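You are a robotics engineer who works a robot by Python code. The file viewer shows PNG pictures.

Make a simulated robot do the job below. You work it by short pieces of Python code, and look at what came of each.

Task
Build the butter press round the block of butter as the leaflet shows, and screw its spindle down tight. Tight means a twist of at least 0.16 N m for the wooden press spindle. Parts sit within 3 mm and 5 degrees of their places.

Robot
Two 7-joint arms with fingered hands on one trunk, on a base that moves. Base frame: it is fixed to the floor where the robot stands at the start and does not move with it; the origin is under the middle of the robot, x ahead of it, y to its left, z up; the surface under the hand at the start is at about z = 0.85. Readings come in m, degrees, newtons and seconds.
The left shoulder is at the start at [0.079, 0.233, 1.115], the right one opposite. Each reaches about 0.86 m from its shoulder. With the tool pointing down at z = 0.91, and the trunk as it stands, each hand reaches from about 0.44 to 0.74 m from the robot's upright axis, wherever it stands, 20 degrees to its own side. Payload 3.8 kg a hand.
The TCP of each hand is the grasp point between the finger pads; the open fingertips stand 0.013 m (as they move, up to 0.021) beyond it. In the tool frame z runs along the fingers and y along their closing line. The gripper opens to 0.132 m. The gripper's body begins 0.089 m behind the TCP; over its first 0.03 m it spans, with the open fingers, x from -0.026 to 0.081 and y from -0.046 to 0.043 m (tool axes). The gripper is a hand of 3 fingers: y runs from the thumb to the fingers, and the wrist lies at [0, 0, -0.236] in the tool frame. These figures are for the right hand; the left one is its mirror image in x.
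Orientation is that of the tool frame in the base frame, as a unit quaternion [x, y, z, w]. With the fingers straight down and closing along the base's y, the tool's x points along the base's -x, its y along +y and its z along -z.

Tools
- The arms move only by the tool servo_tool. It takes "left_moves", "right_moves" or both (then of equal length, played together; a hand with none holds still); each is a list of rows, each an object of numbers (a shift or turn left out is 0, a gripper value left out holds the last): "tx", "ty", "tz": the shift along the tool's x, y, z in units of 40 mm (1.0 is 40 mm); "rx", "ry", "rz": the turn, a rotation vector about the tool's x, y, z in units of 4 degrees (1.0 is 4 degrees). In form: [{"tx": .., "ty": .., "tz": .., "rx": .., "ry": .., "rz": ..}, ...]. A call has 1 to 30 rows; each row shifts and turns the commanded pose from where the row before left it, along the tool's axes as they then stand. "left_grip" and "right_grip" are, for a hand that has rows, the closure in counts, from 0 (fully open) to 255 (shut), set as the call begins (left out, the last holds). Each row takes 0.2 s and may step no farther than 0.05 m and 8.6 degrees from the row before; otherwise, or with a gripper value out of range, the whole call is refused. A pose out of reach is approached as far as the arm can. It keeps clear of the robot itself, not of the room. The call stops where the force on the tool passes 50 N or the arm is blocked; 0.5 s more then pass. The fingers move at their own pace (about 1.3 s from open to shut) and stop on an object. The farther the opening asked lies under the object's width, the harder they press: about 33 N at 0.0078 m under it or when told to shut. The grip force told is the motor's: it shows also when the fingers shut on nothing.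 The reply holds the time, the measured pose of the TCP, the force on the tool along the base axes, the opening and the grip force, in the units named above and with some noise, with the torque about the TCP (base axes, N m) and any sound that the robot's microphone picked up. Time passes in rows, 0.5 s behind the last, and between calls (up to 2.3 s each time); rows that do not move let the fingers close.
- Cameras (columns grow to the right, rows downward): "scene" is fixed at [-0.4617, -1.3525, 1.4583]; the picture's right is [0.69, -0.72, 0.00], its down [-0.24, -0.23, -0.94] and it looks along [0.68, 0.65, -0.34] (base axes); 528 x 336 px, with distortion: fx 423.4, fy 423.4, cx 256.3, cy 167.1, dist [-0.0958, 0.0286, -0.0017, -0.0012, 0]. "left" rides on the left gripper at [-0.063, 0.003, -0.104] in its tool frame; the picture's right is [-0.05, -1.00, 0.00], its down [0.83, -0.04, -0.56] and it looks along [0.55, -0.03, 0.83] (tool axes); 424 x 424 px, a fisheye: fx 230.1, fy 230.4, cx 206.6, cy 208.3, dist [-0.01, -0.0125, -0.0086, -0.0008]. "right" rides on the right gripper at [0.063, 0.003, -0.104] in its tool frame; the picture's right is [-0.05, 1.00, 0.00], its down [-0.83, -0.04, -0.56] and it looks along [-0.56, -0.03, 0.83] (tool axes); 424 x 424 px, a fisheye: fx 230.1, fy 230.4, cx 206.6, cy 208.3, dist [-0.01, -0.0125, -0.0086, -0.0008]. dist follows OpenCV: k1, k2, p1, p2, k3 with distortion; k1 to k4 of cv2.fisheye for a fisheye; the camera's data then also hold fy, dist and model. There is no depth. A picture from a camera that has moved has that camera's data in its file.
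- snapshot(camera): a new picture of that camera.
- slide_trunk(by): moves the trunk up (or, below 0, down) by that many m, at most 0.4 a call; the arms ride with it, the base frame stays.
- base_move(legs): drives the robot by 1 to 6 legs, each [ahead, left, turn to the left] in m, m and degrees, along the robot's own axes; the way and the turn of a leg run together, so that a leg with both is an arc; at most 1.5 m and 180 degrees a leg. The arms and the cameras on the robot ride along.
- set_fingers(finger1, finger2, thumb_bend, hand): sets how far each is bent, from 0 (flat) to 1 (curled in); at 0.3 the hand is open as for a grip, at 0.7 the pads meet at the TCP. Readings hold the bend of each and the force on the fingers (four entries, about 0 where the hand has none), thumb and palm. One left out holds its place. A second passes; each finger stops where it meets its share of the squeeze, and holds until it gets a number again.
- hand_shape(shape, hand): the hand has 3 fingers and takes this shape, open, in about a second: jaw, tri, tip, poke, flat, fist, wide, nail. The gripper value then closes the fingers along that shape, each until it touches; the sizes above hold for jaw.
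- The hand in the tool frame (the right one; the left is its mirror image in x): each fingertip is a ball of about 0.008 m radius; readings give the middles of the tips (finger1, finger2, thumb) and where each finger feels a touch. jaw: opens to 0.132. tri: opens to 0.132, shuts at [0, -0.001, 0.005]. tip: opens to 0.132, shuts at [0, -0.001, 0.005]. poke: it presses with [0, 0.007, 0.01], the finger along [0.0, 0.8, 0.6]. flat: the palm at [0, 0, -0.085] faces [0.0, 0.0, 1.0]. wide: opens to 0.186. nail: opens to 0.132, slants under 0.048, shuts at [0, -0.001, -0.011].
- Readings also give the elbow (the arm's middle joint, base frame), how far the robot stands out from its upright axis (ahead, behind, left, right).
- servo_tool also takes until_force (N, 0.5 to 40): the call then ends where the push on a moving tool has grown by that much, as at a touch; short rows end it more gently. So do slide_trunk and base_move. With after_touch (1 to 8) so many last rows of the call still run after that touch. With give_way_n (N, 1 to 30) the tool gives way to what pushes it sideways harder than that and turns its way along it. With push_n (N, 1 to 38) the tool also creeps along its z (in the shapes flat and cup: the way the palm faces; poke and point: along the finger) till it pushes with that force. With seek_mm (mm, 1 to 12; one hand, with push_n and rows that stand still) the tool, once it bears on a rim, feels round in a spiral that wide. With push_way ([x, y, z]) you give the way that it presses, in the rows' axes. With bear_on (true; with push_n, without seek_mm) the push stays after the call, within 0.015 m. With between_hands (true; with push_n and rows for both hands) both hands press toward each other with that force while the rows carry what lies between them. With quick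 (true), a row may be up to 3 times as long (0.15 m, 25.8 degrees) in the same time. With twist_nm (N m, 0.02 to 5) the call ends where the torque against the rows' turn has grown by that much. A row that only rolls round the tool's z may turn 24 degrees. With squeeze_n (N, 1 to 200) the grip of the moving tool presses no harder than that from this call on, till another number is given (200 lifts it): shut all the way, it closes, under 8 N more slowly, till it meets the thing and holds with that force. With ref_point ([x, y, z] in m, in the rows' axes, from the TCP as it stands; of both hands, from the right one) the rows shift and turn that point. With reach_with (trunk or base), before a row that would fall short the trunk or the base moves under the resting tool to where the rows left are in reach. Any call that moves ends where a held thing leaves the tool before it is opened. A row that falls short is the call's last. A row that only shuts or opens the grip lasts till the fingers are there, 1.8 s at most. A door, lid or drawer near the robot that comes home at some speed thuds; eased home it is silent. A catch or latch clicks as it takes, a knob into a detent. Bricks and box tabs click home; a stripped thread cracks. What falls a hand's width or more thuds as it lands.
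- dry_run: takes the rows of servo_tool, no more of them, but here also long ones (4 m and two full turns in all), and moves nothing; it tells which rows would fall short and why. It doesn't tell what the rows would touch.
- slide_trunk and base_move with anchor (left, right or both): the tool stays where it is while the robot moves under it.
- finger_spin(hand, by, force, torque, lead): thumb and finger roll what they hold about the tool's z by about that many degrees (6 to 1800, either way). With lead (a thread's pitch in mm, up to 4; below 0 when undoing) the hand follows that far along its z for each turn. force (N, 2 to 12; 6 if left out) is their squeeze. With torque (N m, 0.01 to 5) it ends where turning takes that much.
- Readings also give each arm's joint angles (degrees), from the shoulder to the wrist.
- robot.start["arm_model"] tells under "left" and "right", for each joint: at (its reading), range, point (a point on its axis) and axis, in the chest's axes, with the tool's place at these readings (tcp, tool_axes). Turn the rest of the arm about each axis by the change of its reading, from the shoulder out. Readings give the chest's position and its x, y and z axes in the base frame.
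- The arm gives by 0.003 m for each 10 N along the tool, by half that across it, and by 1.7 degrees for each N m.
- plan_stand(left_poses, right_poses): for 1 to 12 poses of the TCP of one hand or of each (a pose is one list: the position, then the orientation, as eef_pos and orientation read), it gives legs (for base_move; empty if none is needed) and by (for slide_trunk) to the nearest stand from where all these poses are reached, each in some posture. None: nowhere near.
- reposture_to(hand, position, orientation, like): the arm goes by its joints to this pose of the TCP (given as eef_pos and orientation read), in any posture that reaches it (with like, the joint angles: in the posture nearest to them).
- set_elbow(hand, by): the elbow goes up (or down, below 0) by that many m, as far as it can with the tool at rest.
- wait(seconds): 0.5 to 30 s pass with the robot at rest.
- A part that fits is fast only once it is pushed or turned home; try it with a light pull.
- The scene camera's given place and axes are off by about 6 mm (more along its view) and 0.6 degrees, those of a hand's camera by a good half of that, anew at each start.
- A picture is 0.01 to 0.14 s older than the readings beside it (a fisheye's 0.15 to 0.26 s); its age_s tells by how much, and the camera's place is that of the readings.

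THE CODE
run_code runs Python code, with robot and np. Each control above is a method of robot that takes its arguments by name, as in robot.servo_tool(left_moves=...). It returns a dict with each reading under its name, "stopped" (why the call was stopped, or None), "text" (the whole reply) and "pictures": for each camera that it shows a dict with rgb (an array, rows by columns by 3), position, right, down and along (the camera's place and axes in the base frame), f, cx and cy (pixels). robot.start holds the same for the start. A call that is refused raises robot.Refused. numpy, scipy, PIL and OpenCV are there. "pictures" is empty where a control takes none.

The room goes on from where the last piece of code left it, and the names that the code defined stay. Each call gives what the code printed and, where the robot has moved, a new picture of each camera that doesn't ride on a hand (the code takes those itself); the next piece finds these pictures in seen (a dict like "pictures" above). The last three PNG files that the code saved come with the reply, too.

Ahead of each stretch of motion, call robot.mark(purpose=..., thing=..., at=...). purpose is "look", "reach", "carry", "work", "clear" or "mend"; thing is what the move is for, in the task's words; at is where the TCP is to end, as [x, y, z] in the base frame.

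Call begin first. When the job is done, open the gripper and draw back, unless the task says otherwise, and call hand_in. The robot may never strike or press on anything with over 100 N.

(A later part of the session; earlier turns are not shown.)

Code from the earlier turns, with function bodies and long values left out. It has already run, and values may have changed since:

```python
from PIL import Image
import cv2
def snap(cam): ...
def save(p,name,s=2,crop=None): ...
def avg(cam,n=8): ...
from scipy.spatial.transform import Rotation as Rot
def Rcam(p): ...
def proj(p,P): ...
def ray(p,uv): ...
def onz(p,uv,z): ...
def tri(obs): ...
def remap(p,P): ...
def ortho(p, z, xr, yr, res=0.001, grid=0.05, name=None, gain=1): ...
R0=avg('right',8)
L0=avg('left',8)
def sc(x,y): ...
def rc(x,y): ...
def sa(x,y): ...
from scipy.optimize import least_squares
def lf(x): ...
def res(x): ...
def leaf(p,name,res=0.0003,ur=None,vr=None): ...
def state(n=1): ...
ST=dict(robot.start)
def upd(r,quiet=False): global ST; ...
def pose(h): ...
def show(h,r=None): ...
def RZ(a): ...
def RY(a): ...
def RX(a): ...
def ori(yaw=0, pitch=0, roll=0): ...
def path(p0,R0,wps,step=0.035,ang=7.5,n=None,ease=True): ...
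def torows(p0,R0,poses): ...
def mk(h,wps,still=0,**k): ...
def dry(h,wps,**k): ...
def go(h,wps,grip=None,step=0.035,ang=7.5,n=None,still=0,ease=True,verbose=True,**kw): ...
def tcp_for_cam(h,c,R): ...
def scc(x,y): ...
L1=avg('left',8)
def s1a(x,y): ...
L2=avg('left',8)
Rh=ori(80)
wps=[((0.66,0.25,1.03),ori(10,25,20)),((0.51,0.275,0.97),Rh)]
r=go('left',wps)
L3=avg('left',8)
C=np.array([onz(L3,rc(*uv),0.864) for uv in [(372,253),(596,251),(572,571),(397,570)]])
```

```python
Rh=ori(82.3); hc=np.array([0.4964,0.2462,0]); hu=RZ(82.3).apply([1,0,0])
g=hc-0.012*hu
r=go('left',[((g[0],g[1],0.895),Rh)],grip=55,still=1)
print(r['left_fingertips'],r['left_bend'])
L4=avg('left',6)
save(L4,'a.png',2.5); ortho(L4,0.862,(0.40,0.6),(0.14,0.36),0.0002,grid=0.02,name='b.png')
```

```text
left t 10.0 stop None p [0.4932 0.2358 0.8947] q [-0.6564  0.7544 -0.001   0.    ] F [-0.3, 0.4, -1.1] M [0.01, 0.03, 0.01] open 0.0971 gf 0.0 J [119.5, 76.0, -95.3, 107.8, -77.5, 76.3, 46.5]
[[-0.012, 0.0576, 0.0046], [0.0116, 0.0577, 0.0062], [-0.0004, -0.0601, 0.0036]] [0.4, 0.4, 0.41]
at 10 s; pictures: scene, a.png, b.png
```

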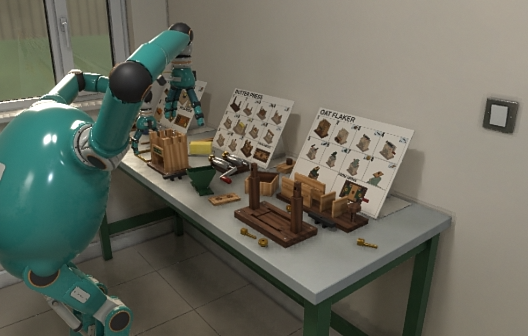

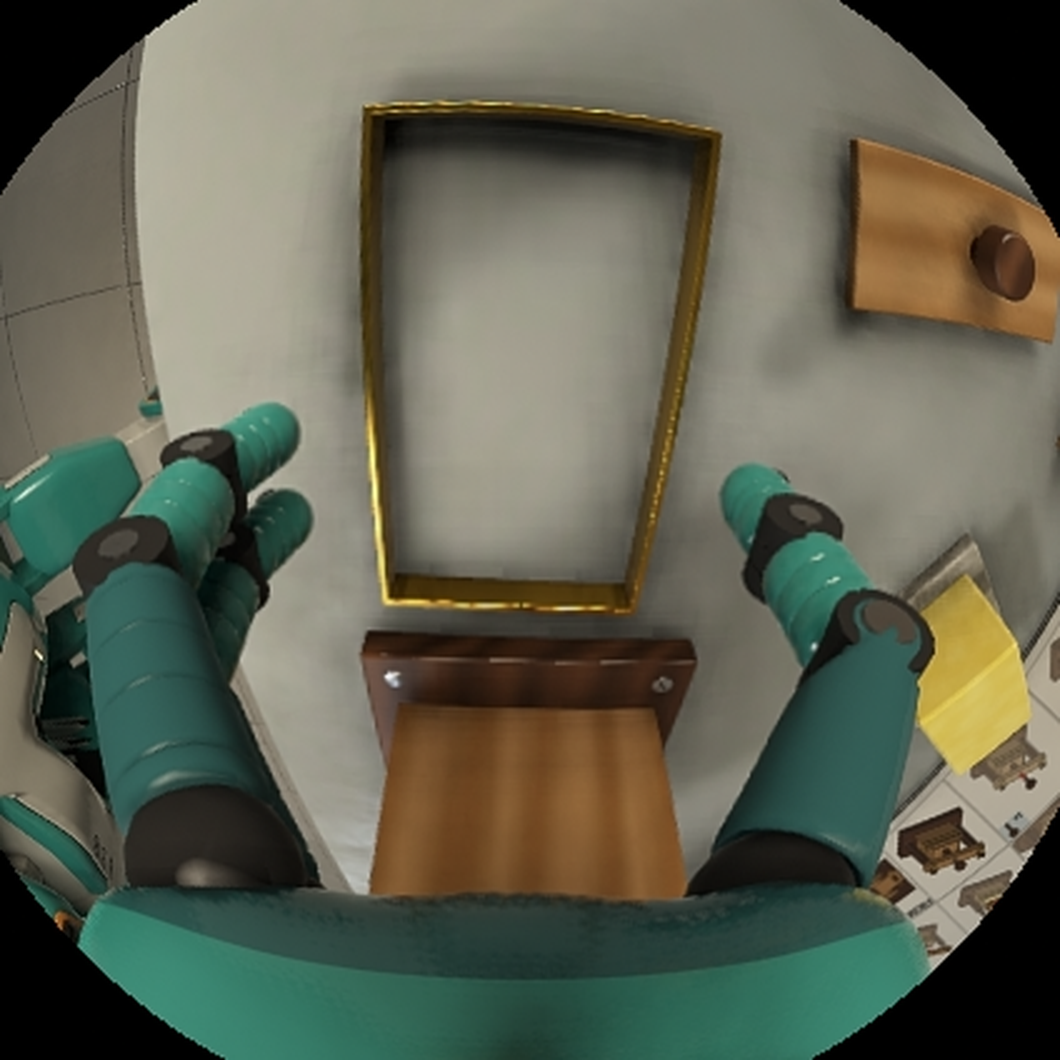

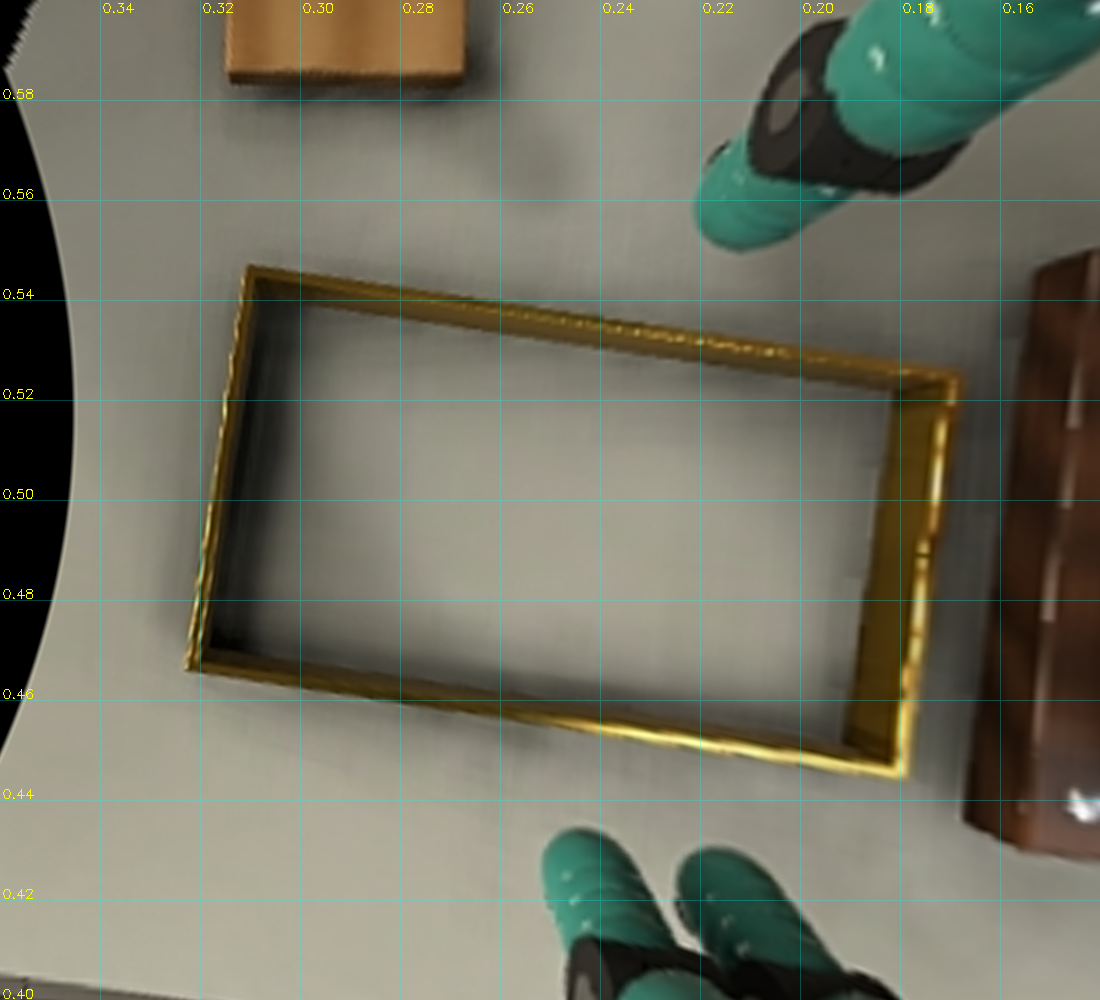

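```python
for a,b in zip([(372,253),(596,251),(572,571),(397,570)],[(363,106),(721,133),(636,615),(383,606)]):
    print(tri([(L3,rc(*a)),(L4,rc(*b))]))
print('screws',tri([(L3,rc(406,625)),(L4,rc(393,679))]),tri([(L3,rc(599,626)),(L4,rc(662,685))]))
def draw(p,pts=(),lines=(),circles=(),s=4,crop=None,name='a.png',gain=1):
    crop=crop or (0,0,p['rgb'].shape[1],p['rgb'].shape[0])
    a=np.clip(p['rgb'],0,255)
    if gain!=1: a=255*(a/255.)**(1/gain)
    im=np.array(Image.fromarray(a.astype(np.uint8)).crop(crop).resize((int((crop[2]-crop[0])*s),int((crop[3]-crop[1])*s)),Image.BICUBIC))
    T=lambda uv: (np.asarray(uv)+.5-np.array(crop[:2]))*s-.5
    for P in pts:
        q=T(proj(p,P)); cv2.circle(im,tuple((q*16).astype(int)),32,(255,0,0),-1,cv2.LINE_AA,4)
    for L in lines:
        col=(0,255,255)
        if isinstance(L,tuple): L,col=L
        L=np.asarray(L,float); Q=np.concatenate([np.linspace(L[i],L[i+1],12) for i in range(len(L)-1)])
        cv2.polylines(im,[(T(proj(p,Q))*16).astype(np.int32)],False,col,1,cv2.LINE_AA,4)
    for c,rad in circles:
        d=np.array(c)-p['position']; d/=np.linalg.norm(d); a=np.cross(d,[0.3,0.5,0.8]);a/=np.linalg.norm(a);b=np.cross(d,a)
        Q=np.array([c+rad*(np.cos(t)*a+np.sin(t)*b) for t in np.linspace(0,2*np.pi,40)])
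        cv2.polylines(im,[(T(proj(p,Q))*16).astype(np.int32)],False,(255,0,255),1,cv2.LINE_AA,4)
    Image.fromarray(im).save(name)
def tips(h,st=None):
    st=st or ST
    return Rot.from_quat(st[h+'_orientation']).apply(np.array(st[h+'_fingertips']))+np.array(st[h+'_eef_pos'])
draw(L4,circles=[(t,0.008) for t in tips('left')],s=5,crop=(60,130,350,260))
```

```text
(array([0.4654, 0.3232, 0.8604]), [0.25214261332052107, 0.4022443619203395])
(array([0.5487, 0.3115, 0.8561]), [0.6635493604210819, 1.0290189352118375])
(array([0.5274, 0.1639, 0.8581]), [0.4582566086297742, 0.6820118936551526])
(array([0.4429, 0.1755, 0.8589]), [0.012085397458388027, 0.0139015613528303])
screws (array([0.4388, 0.1405, 0.8608]), [0.33578164351133566, 0.4578738837848443]) (array([0.5394, 0.1263, 0.8593]), [0.3842216996595645, 0.5475077292746854])
at 10 s; pictures: a.png
```

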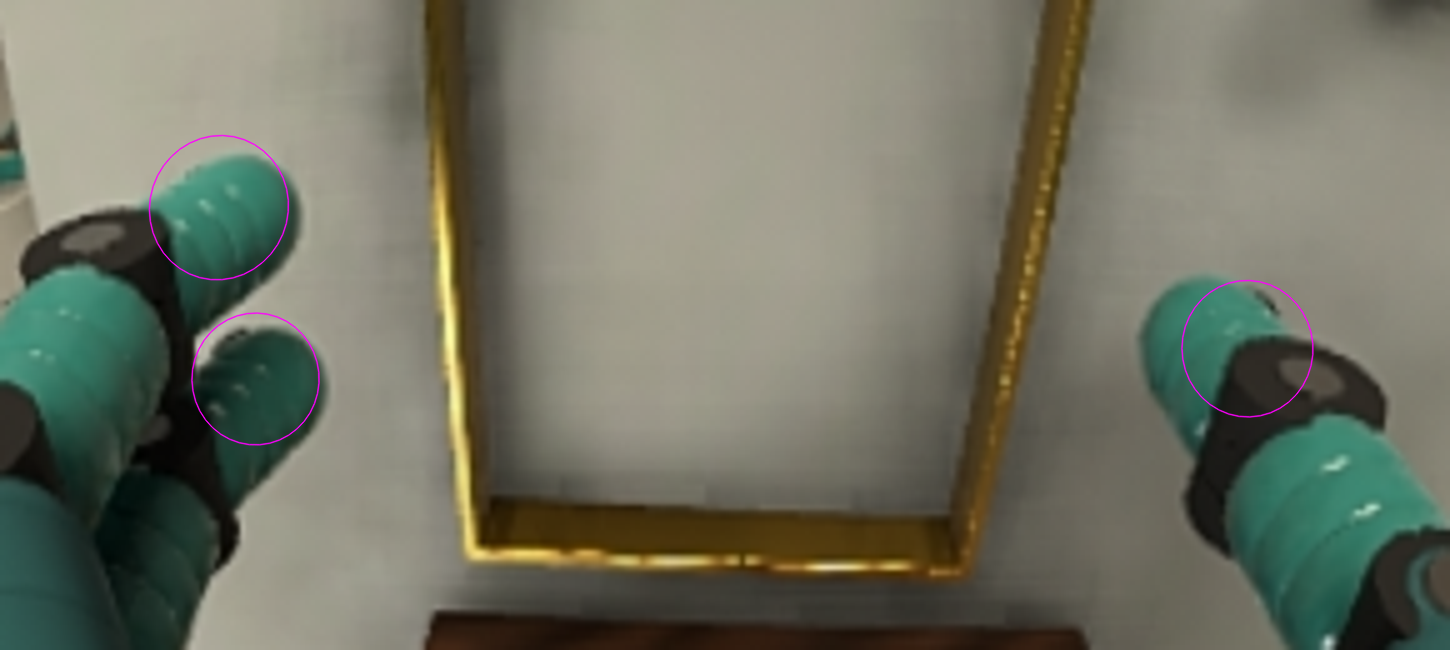

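```python
hc=np.array([0.4961,0.2440,0]); g=hc-0.011*hu
def touch(h,target,R,f=2.5,step=0.003,back=None,pre=None,grip=None,**kw):
    p0,R0_=pose(h); poses=[]
    if pre is not None:
        poses=path(p0,R0_,pre,step=0.02); a,Ra=poses[-1]
    else: a,Ra=p0,R0_
    poses+=path(a,Ra,[(target,R)],step=step,ang=2,ease=False)
    rows=torows(p0,R0_,poses)
    args=dict(until_force=f)
    if back is not None:
        t=R.inv().apply(np.array(back,float))/0.04
        rows.append(dict(tx=float(t[0]),ty=float(t[1]),tz=float(t[2]))); args['after_touch']=1
    if grip is not None: args[h+'_grip']=int(grip)
    r=upd(robot.servo_tool(**{h+'_moves':rows},**args,**kw)); show(h,r); 
    ex=[l for l in r['text'].split('\n') if l.split(':')[0] not in r]
    if ex: print('  |',' / '.join(ex))
    return r
r=touch('left',(g[0],g[1],0.853),Rh,f=2.5,step=0.0025,pre=[((g[0],g[1],0.872),Rh)],back=(0,0,0.0015))
print(r['text'])
```

```text
left t 12.9 stop None p [0.4934 0.2338 0.8645] q [-0.6591  0.7521  0.     -0.001 ] F [0.0, -0.3, -0.4] M [-0.02, -0.03, 0.03] open 0.103 gf 0.0 J [116.1, 74.1, -96.9, 107.3, -80.2, 72.5, 47.7]
time_s: 12.9
left_eef_pos: [0.4934, 0.2338, 0.8645]
left_orientation: [-0.659, 0.752, 0.0, -0.001]
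left_ft_force: [0.0, -0.3, -0.4]
left_moment: [-0.02, -0.03, 0.03]
left_opening: 0.103
left_grasp_force: 0.0
left_shape: jaw
left_bend: [0.39, 0.39, 0.39]
left_finger forces: [0.1, 0.0, 0.1, 0.1, 0.1, 0.1]
left_fingertips: [[-0.012, 0.0607, 0.005], [0.0125, 0.0603, 0.0046], [0.0003, -0.0613, 0.0033]]
left_joint angles: [116.1, 74.1, -96.9, 107.3, -80.2, 72.5, 47.7]
left_elbow: [0.3093, 0.4503, 1.1872]
right_eef_pos: [0.2843, -0.3339, 1.1627]
right_orientation: [0.0, 1.0, 0.0, 0.002]
right_ft_force: [-0.2, 0.3, 0.4]
right_moment: [-0.02, 0.0, 0.0]
right_opening: 0.1321
right_grasp_force: 0.0
right_shape: jaw
right_bend: [0.3, 0.3, 0.3]
right_finger forces: [0.0, 0.1, 0.1, 0.1, 0.1, 0.0]
right_fingertips: [[0.0118, 0.074, 0.0055], [-0.0119, 0.074, 0.0056], [0.0003, -0.075, 0.0041]]
right_joint angles: [58.6, 136.3, -1.5, 115.5, -36.2, 101.8, 123.5]
right_elbow: [0.037, -0.4777, 1.3143]
left joints allow a turn about the tool's z of: [220.0, -120.0]
a touch in row 7; it went on from row 11
trunk travel left (down, up): [-0.403, 0.079]
robot x, y, heading: [-0.0013, 0.0022, 0.1]
stands out: [0.572, 0.28, 0.529, 0.558]
chest position: [0.0326, 0.0008, 1.1038]
chest axes: [[0.9174, 0.0, -0.398], [0.0, 1.0, 0.0], [0.398, 0.0, 0.9174]]
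at 13 s; pictures: scene
```

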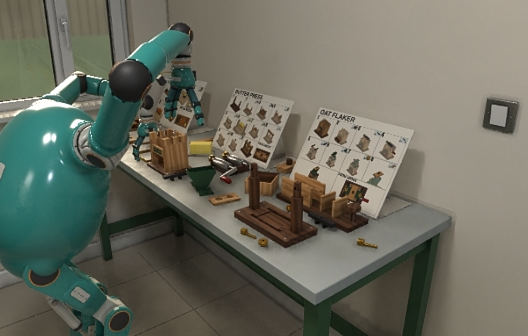

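```python
def grip(h,c,squeeze=None,rows=1,**kw):
    a={h+'_moves':[{'tx':0.0}]*rows,h+'_grip':int(c)}
    if squeeze: a['squeeze_n']=squeeze
    r=upd(robot.servo_tool(**a,**kw)); show(h,r); print('  tips',r[h+'_fingertips'],'ff',r[h+'_finger forces'])
    ex=[l for l in r['text'].split('\n') if l.split(':')[0] not in r]
    if ex: print('  |',' / '.join(ex))
    return r
r=grip('left',255,18)
L5=avg('left',4); save(L5,'a.png',2.5)
```

```text
left t 14.8 stop None p [0.4936 0.2338 0.8646] q [-0.6591  0.7521 -0.001   0.    ] F [-0.4, 0.3, -0.7] M [0.0, -0.04, -0.02] open 0.0754 gf 18.0 J [116.1, 74.1, -96.9, 107.3, -80.3, 72.5, 47.7]
  tips [[-0.0116, 0.0448, 0.0049], [0.0116, 0.0447, 0.0044], [0.0003, -0.0502, 0.0038]] ff [8.6, 8.6, 0.0, 0.0, 17.1, 0.1]
at 15 s; pictures: scene, a.png
```

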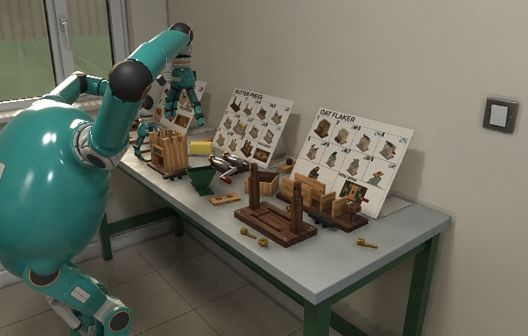

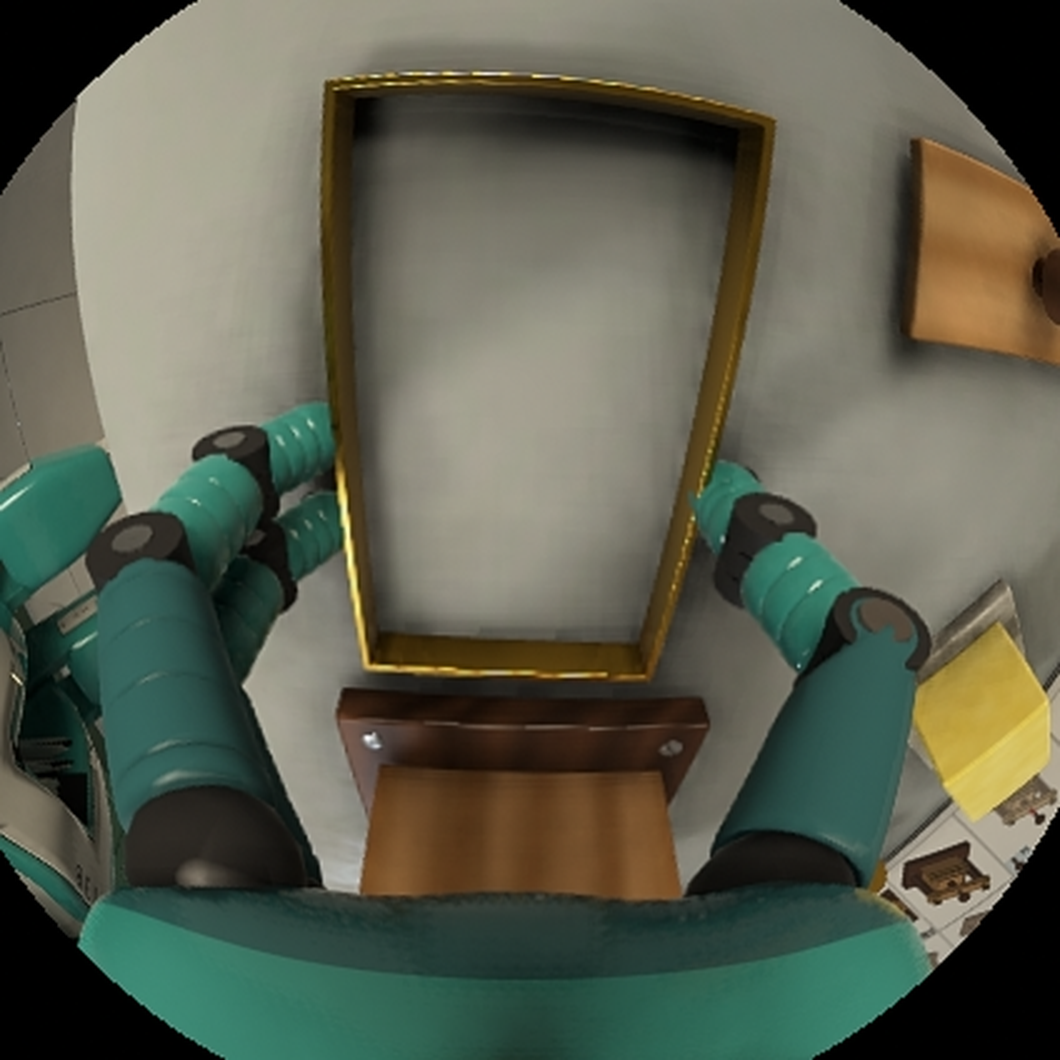

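```python
save(L1,'a.png',24,(80,78,125,112))
save(L2,'b.png',24,(312,25,360,65))
im1=ortho(L0,0.858,(0.35,0.50),(-0.41,-0.29),0.0002,grid=0)
im2=ortho(R0,0.858,(0.35,0.50),(-0.41,-0.29),0.0002,grid=0)
Image.fromarray(np.hstack([im1,im2])).save('c.png')
```

```text
at 15 s; pictures: a.png, b.png, c.png
```

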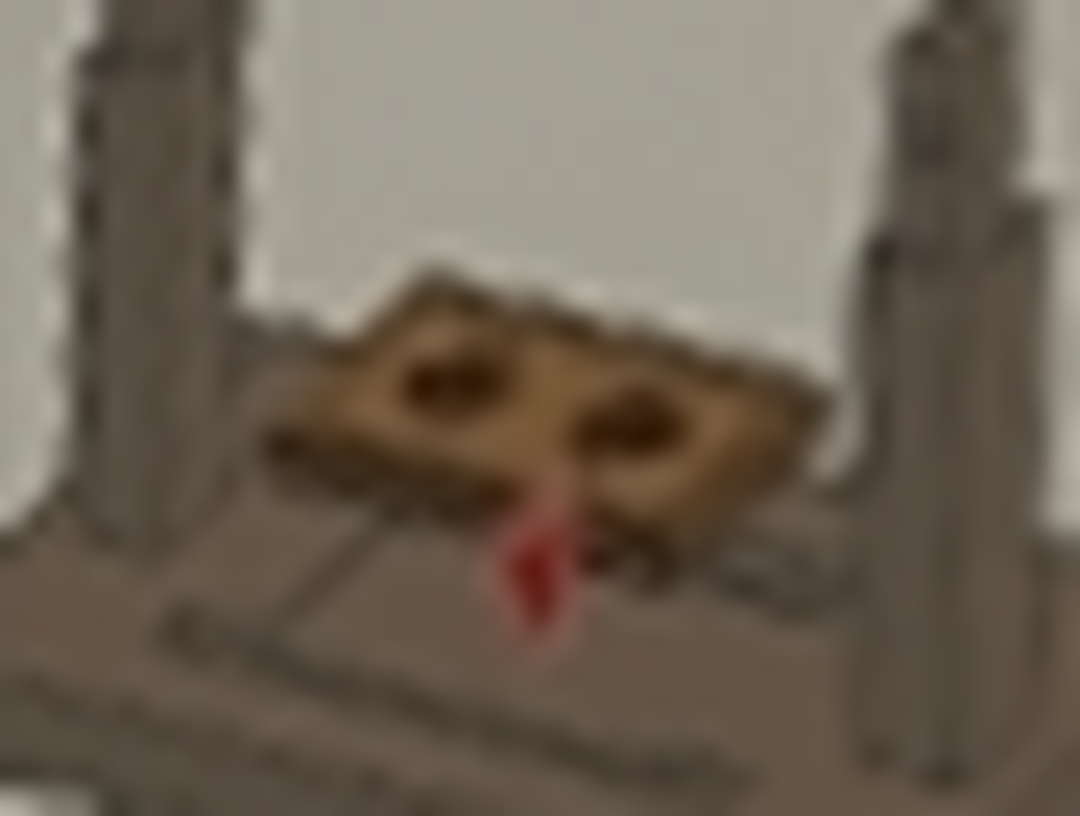

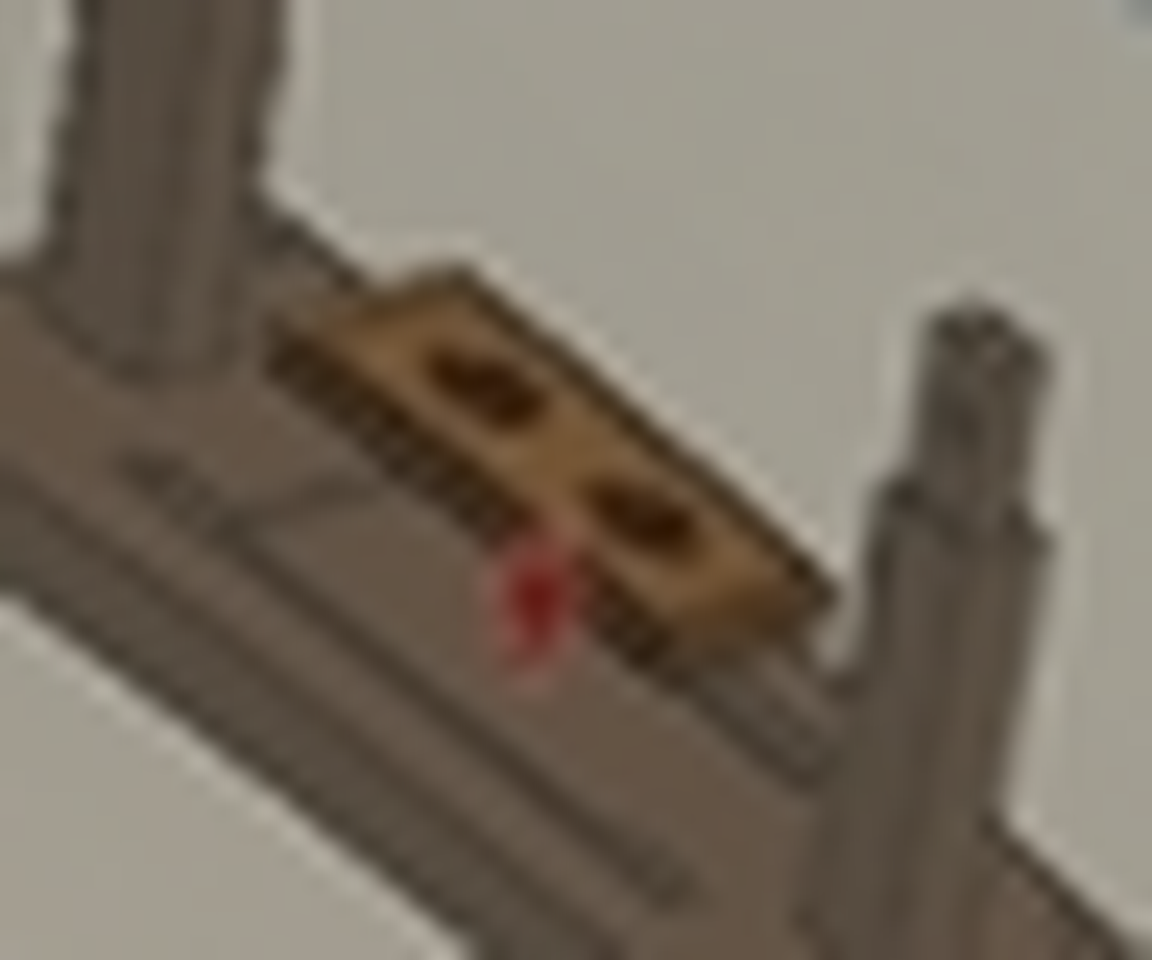

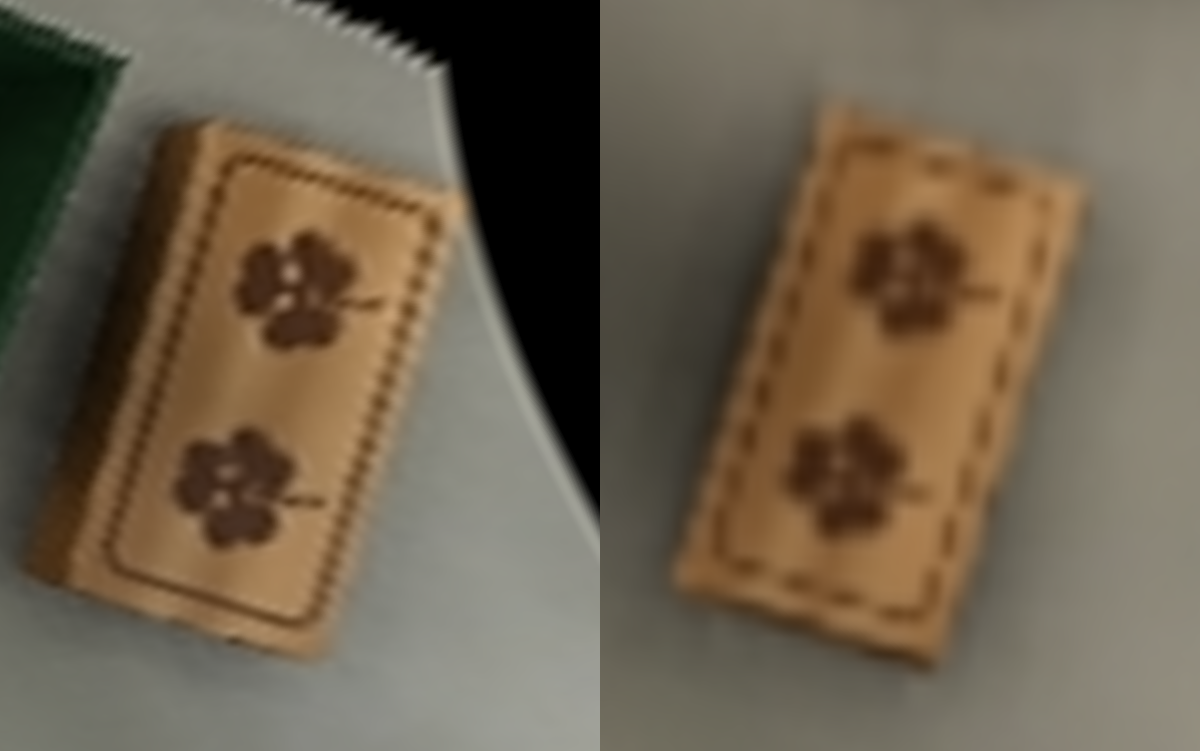

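```python
def rows2(wl,wr,step=0.035,ang=7.5,still=0):
    nl=len(mk('left',wl,step=step,ang=ang)); nr=len(mk('right',wr,step=step,ang=ang)); n=max(nl,nr)
    return mk('left',wl,n=n,still=still),mk('right',wr,n=n,still=still)
def go2(wl,wr,lg=None,rg=None,step=0.035,ang=7.5,still=0,dryrun=False,**kw):
    a,b=rows2(wl,wr,step,ang,still)
    if dryrun:
        r=robot.dry_run(left_moves=a[:30],right_moves=b[:30]); print(len(a),r['text']); return r
    while a:
        args=dict(left_moves=a[:30],right_moves=b[:30]); a=a[30:]; b=b[30:]
        if lg is not None: args['left_grip']=int(lg)
        if rg is not None: args['right_grip']=int(rg)
        r=upd(robot.servo_tool(**args,**kw))
        if r['stopped']: break
    show('left',r);show('right',r)
    ex=[l for l in r['text'].split('\n') if l.split(':')[0] not in r]
    if ex: print('  |',' / '.join(ex))
    return r
pl,_=pose('left')
wl=[((pl[0],pl[1]+0.005,0.93),Rh),((0.47,0.25,1.07),Rh)]
wr=[((0.36,-0.34,1.08),ori(81)),((0.41,-0.344,0.975),ori(162))]
go2(wl,wr,dryrun=True,ang=8.2)
```

```text
21 every row is in reach
left fingertips at the last pose, as now bent (base frame): [[0.429, 0.268, 1.066], [0.426, 0.244, 1.066], [0.522, 0.243, 1.067]]
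right fingertips at the last pose, as now bent (base frame): [[0.399, -0.418, 0.969], [0.376, -0.411, 0.969], [0.433, -0.273, 0.971]]
at 15 s; pictures: scene
```

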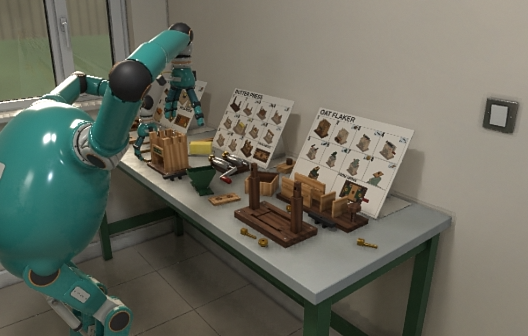

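```python
robot.mark(purpose='reach',thing='print plate (the left hand lifts the hoop)',at=[0.41,-0.344,0.864])
r=go2(wl,wr,rg=105,ang=8.2,still=1)
print(r['right_fingertips'],r['right_elbow'],r['left_fingertips'])
R1=avg('right',8);L6=avg('left',4); R1['st']=dict(ST); L6['st']=dict(ST)
save(R1,'a.png',2.5); save(L6,'b.png',2); ortho(R1,0.858,(0.33,0.52),(-0.44,-0.25),0.0002,grid=0.02,name='c.png')
```

```text
left t 19.4 stop None p [0.4727 0.2498 1.0707] q [-0.658  0.753  0.003 -0.002] F [-0.3, -0.6, -1.3] M [-0.02, 0.0, 0.0] open 0.0753 gf 17.8 J [134.9, 80.2, -87.7, 101.5, -64.2, 97.9, 42.9]
right t 19.4 stop None p [ 0.4097 -0.3444  0.9746] q [ 0.9878 -0.156  -0.002   0.    ] F [-0.3, -0.1, 0.0] M [-0.04, 0.01, 0.03] open 0.0766 gf 0.0 J [-0.4, 127.7, 25.7, 113.2, -59.1, 74.7, -37.1]
[[0.0115, 0.0461, 0.0054], [-0.0123, 0.0463, 0.0052], [-0.0002, -0.048, 0.004]] [0.1579, -0.4907, 1.2762] [[-0.0116, 0.0448, 0.0049], [0.0116, 0.0447, 0.0044], [0.0003, -0.0502, 0.0038]]
at 19 s; pictures: scene, a.png, b.png, c.png
```

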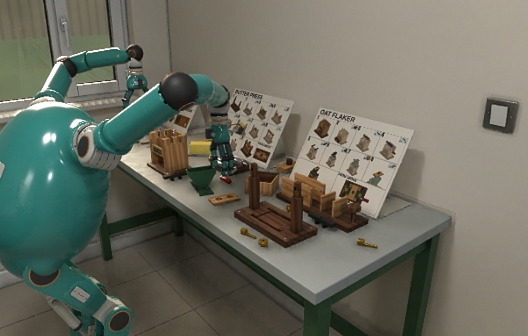

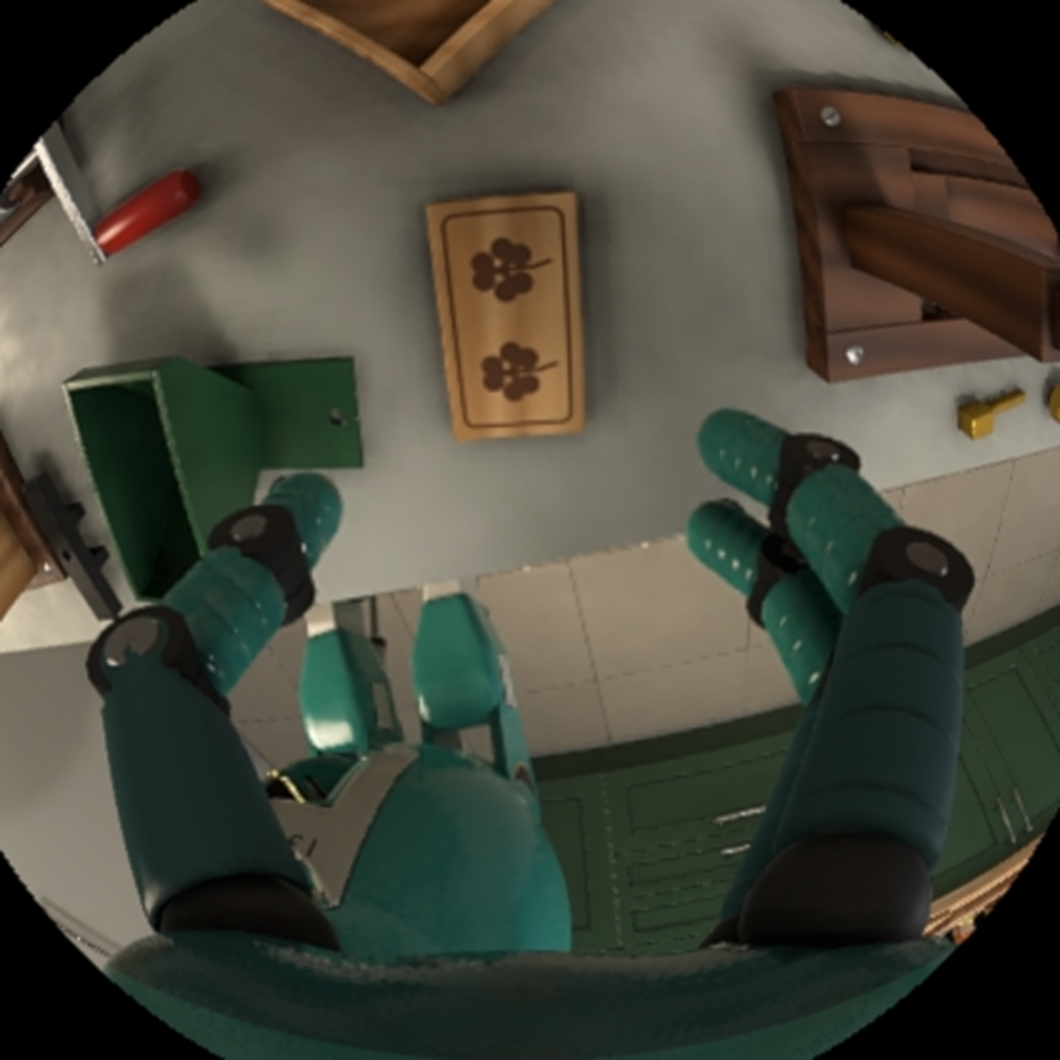

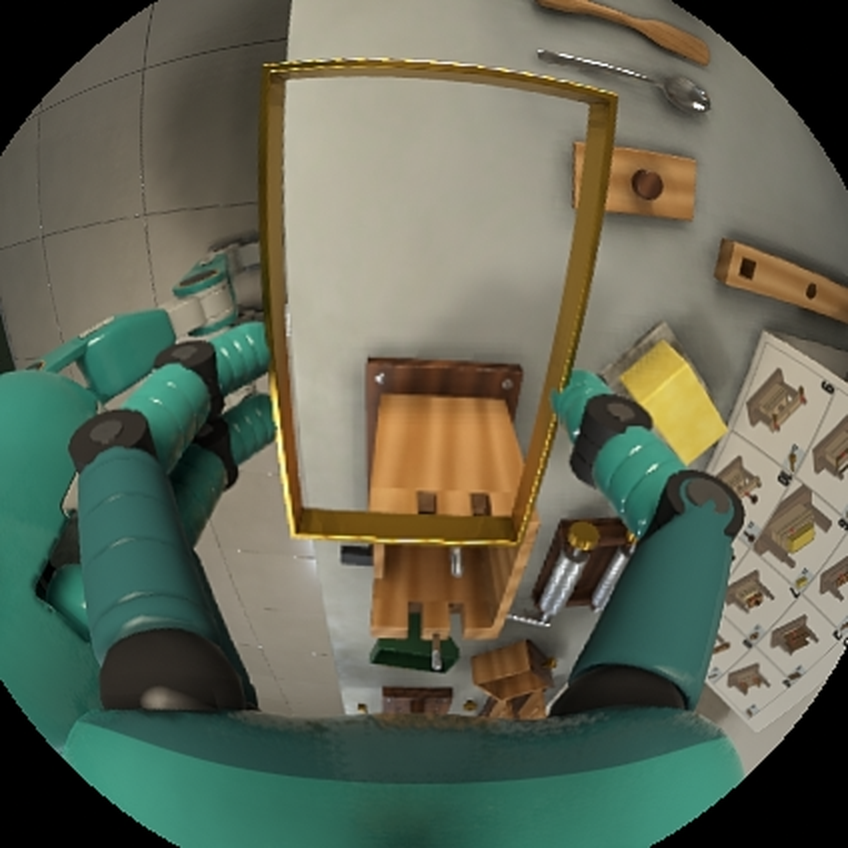

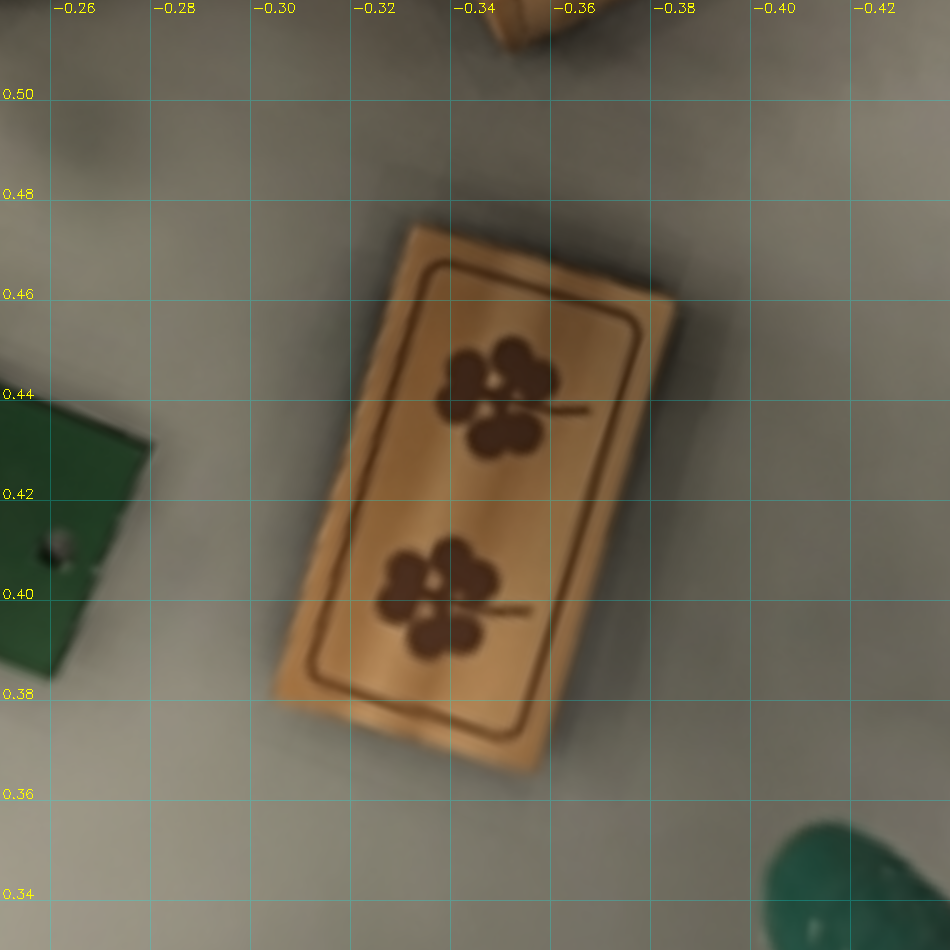

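```python
Rp=ori(163.2); pc=np.array([0.4218,-0.346,0]); g=pc-0.012*Rp.apply([1,0,0])
r=go('right',[((g[0],g[1],0.875),Rp)],verbose=False)
R2=avg('right',5); R2['st']=dict(ST); show('right')
r=touch('right',(g[0],g[1],0.858),Rp,f=2.0,step=0.002,back=(0,0,0.0008))
R3=avg('right',5); R3['st']=dict(ST)
save(R3,'a.png',2.5)
```

```text
right t 20.7 stop None p [ 0.4103 -0.3423  0.8768] q [ 0.9891 -0.147   0.     -0.001 ] F [0.8, -0.2, -0.5] M [0.01, -0.01, -0.01] open 0.0766 gf 0.0 J [-15.7, 131.9, 24.3, 116.4, -65.3, 56.6, -35.7]
right t 23.4 stop None p [ 0.4109 -0.3418  0.8644] q [ 0.9891 -0.147   0.001  -0.002 ] F [0.7, -0.3, -0.6] M [0.0, -0.01, 0.0] open 0.0769 gf 0.0 J [-18.1, 133.1, 24.3, 116.2, -65.8, 53.9, -35.4]
at 23 s; pictures: scene, a.png
```

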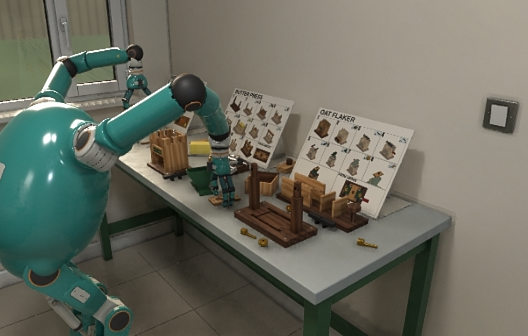

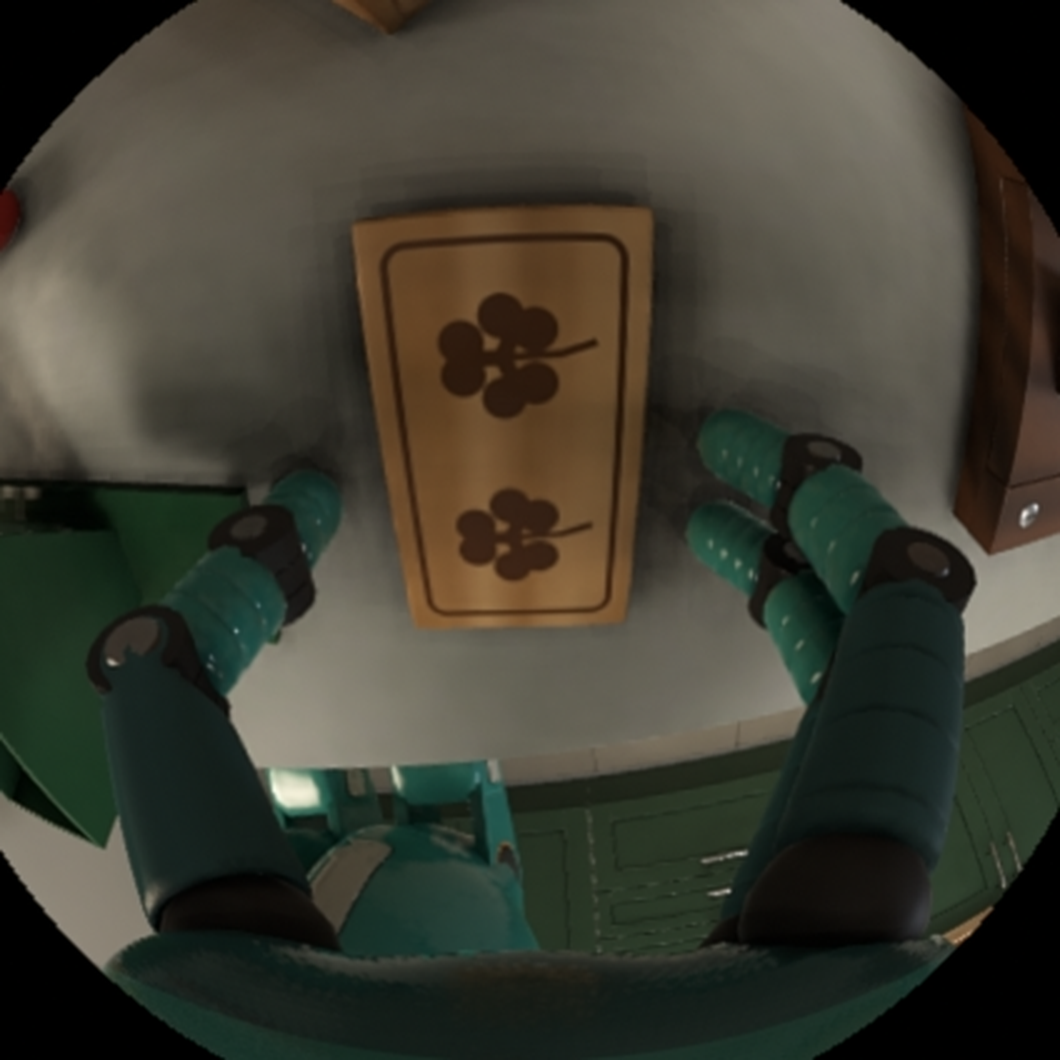

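```python
r=upd(robot.servo_tool(right_moves=[{'tz':0.0007/0.04}],right_grip=255,squeeze_n=14)); show('right',r); print(r['right_fingertips'],r['right_finger forces'])
R4=avg('right',4); R4['st']=dict(ST)
robot.mark(purpose='carry',thing='print plate',at=[0.395,-0.59,0.885])
p,_=pose('right')
r=go('right',[((p[0],p[1],0.90),Rp)],step=0.015); print(r['right_fingertips'],r['right_finger forces'])
R5=avg('right',4); R5['st']=dict(ST)
save(R4,'a.png',2);save(R5,'b.png',2)
```

```text
right t 25.3 stop None p [ 0.4109 -0.3415  0.8642] q [ 0.9891 -0.147   0.001  -0.004 ] F [-1.0, -0.3, 2.8] M [0.06, -0.03, 0.03] open 0.0496 gf 14.3 J [-18.1, 133.1, 24.3, 116.2, -65.8, 53.8, -35.4]
[[0.0121, 0.0333, 0.0055], [-0.012, 0.0319, 0.005], [0.0003, -0.0333, 0.0037]] [6.1, 6.1, 0.0, 0.0, 12.4, 0.1]
right t 26.4 stop None p [ 0.4114 -0.3434  0.8996] q [ 0.9891 -0.147   0.001   0.003 ] F [0.1, 0.3, 0.2] M [0.01, 0.04, 0.02] open 0.041 gf 14.3 J [-11.4, 130.8, 24.1, 116.3, -64.2, 60.8, -35.9]
[[0.0123, 0.0281, 0.0053], [-0.0121, 0.0268, 0.0049], [0.0001, -0.0294, 0.0043]] [5.5, 5.7, 0.0, 0.0, 12.5, 0.1]
at 26 s; pictures: scene, a.png, b.png
```

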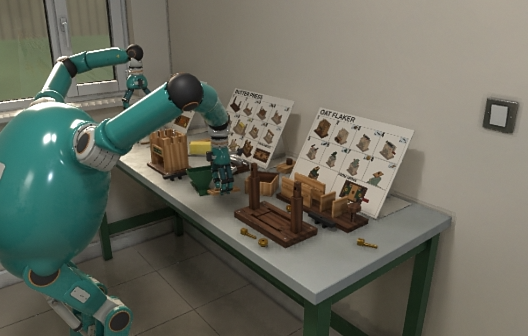

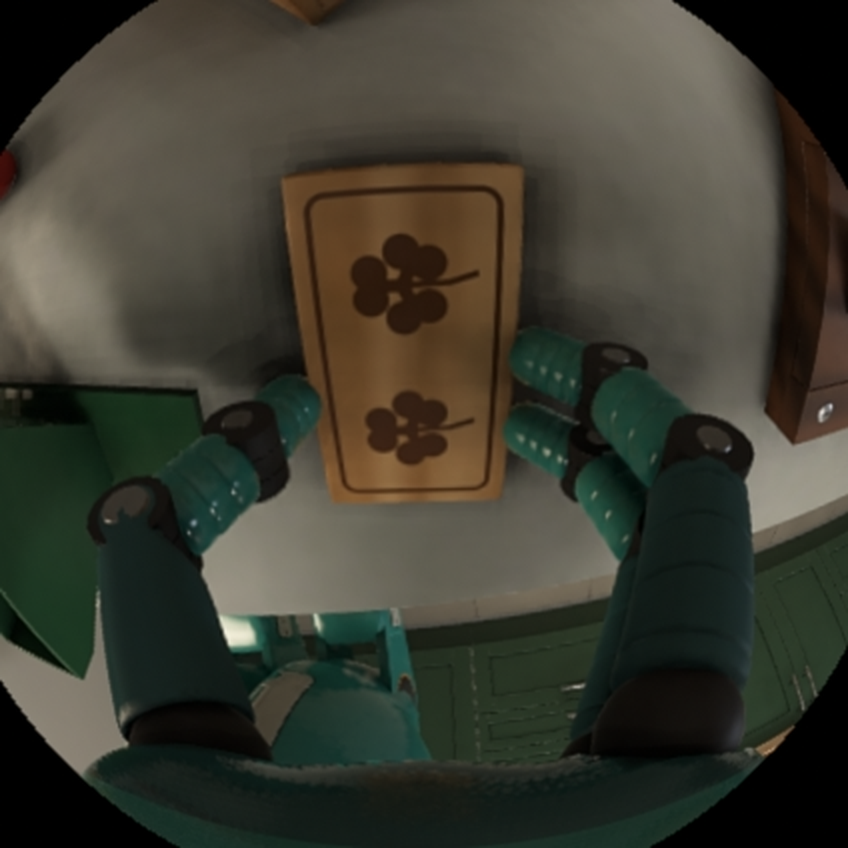

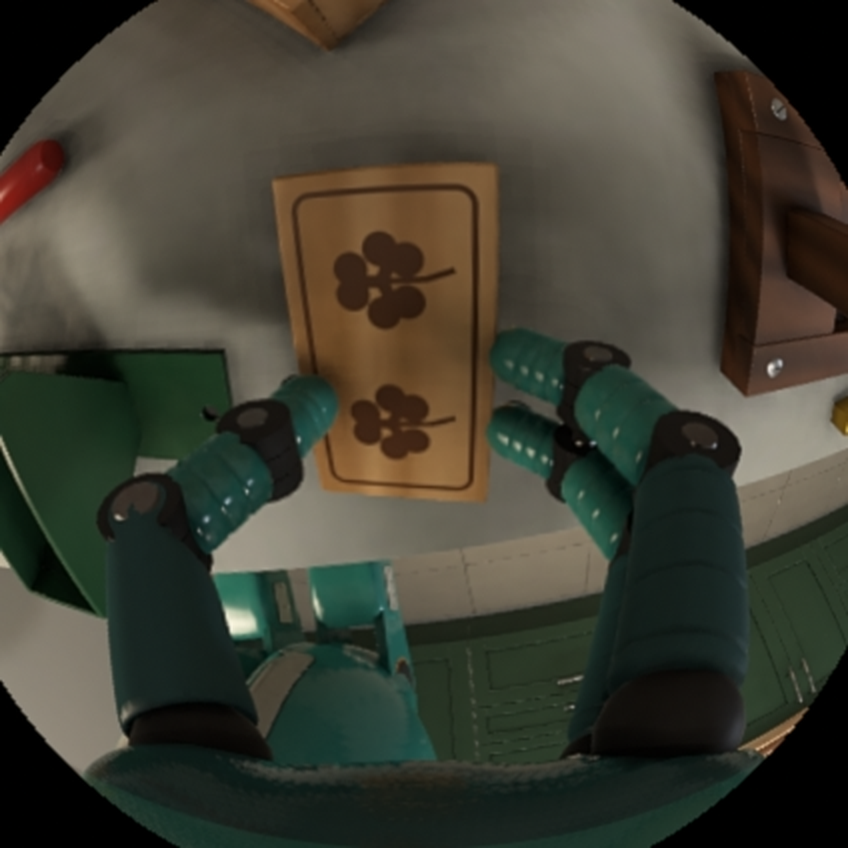

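```python
def r2(x,y): return ((x+.5)/2-.5,(y+.5)/2-.5)
c4=[r2(283,178),r2(523,167),r2(501,497),r2(333,501)]
c5=[r2(274,180),r2(497,164),r2(486,501),r2(323,489)]
P4=np.array([onz(R4,c,0.858) for c in c4]); print(P4,[np.linalg.norm(P4[i]-P4[(i+1)%4]) for i in range(4)])
def fitpose(p,model,uv,x0):
    f=lambda x:(proj(p,Rot.from_rotvec(x[3:]).apply(model)+x[:3])-np.array(uv)).ravel()
    o=least_squares(f,x0); return o.x,o.fun
m=P4-P4.mean(0)
x,f=fitpose(R5,m,c5,np.r_[P4.mean(0)+[0,0,0.035],0,0,0]); print(x[:3],np.degrees(x[3:]),f)
W=Rot.from_rotvec(x[3:]).apply(m)+x[:3]; p,R=pose('right'); print(R.inv().apply(W-p))
S2=avg('scene',8); save(S2,'a.png',14,(190,130,260,215)); save(R5,'b.png',6,(110,150,300,270))
```

```text
[[ 0.4737 -0.3316  0.858 ]
 [ 0.4566 -0.3857  0.858 ]
 [ 0.3588 -0.3544  0.858 ]
 [ 0.3759 -0.3003  0.858 ]] [np.float64(0.05670384727095456), np.float64(0.10269002752670192), np.float64(0.05678162668456579), np.float64(0.10261838086289492)]
[ 0.4194 -0.3405  0.8893] [-8.2178  4.4088  0.5137] [-0.0546 -0.3128 -0.1481  0.2839  0.1877  0.0103  0.0188  0.0083]
[[ 0.058  -0.0328  0.0164]
 [ 0.0581  0.0232  0.0076]
 [-0.0446  0.0225  0.0042]
 [-0.0445 -0.0336  0.013 ]]
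at 26 s; pictures: a.png, b.png
```

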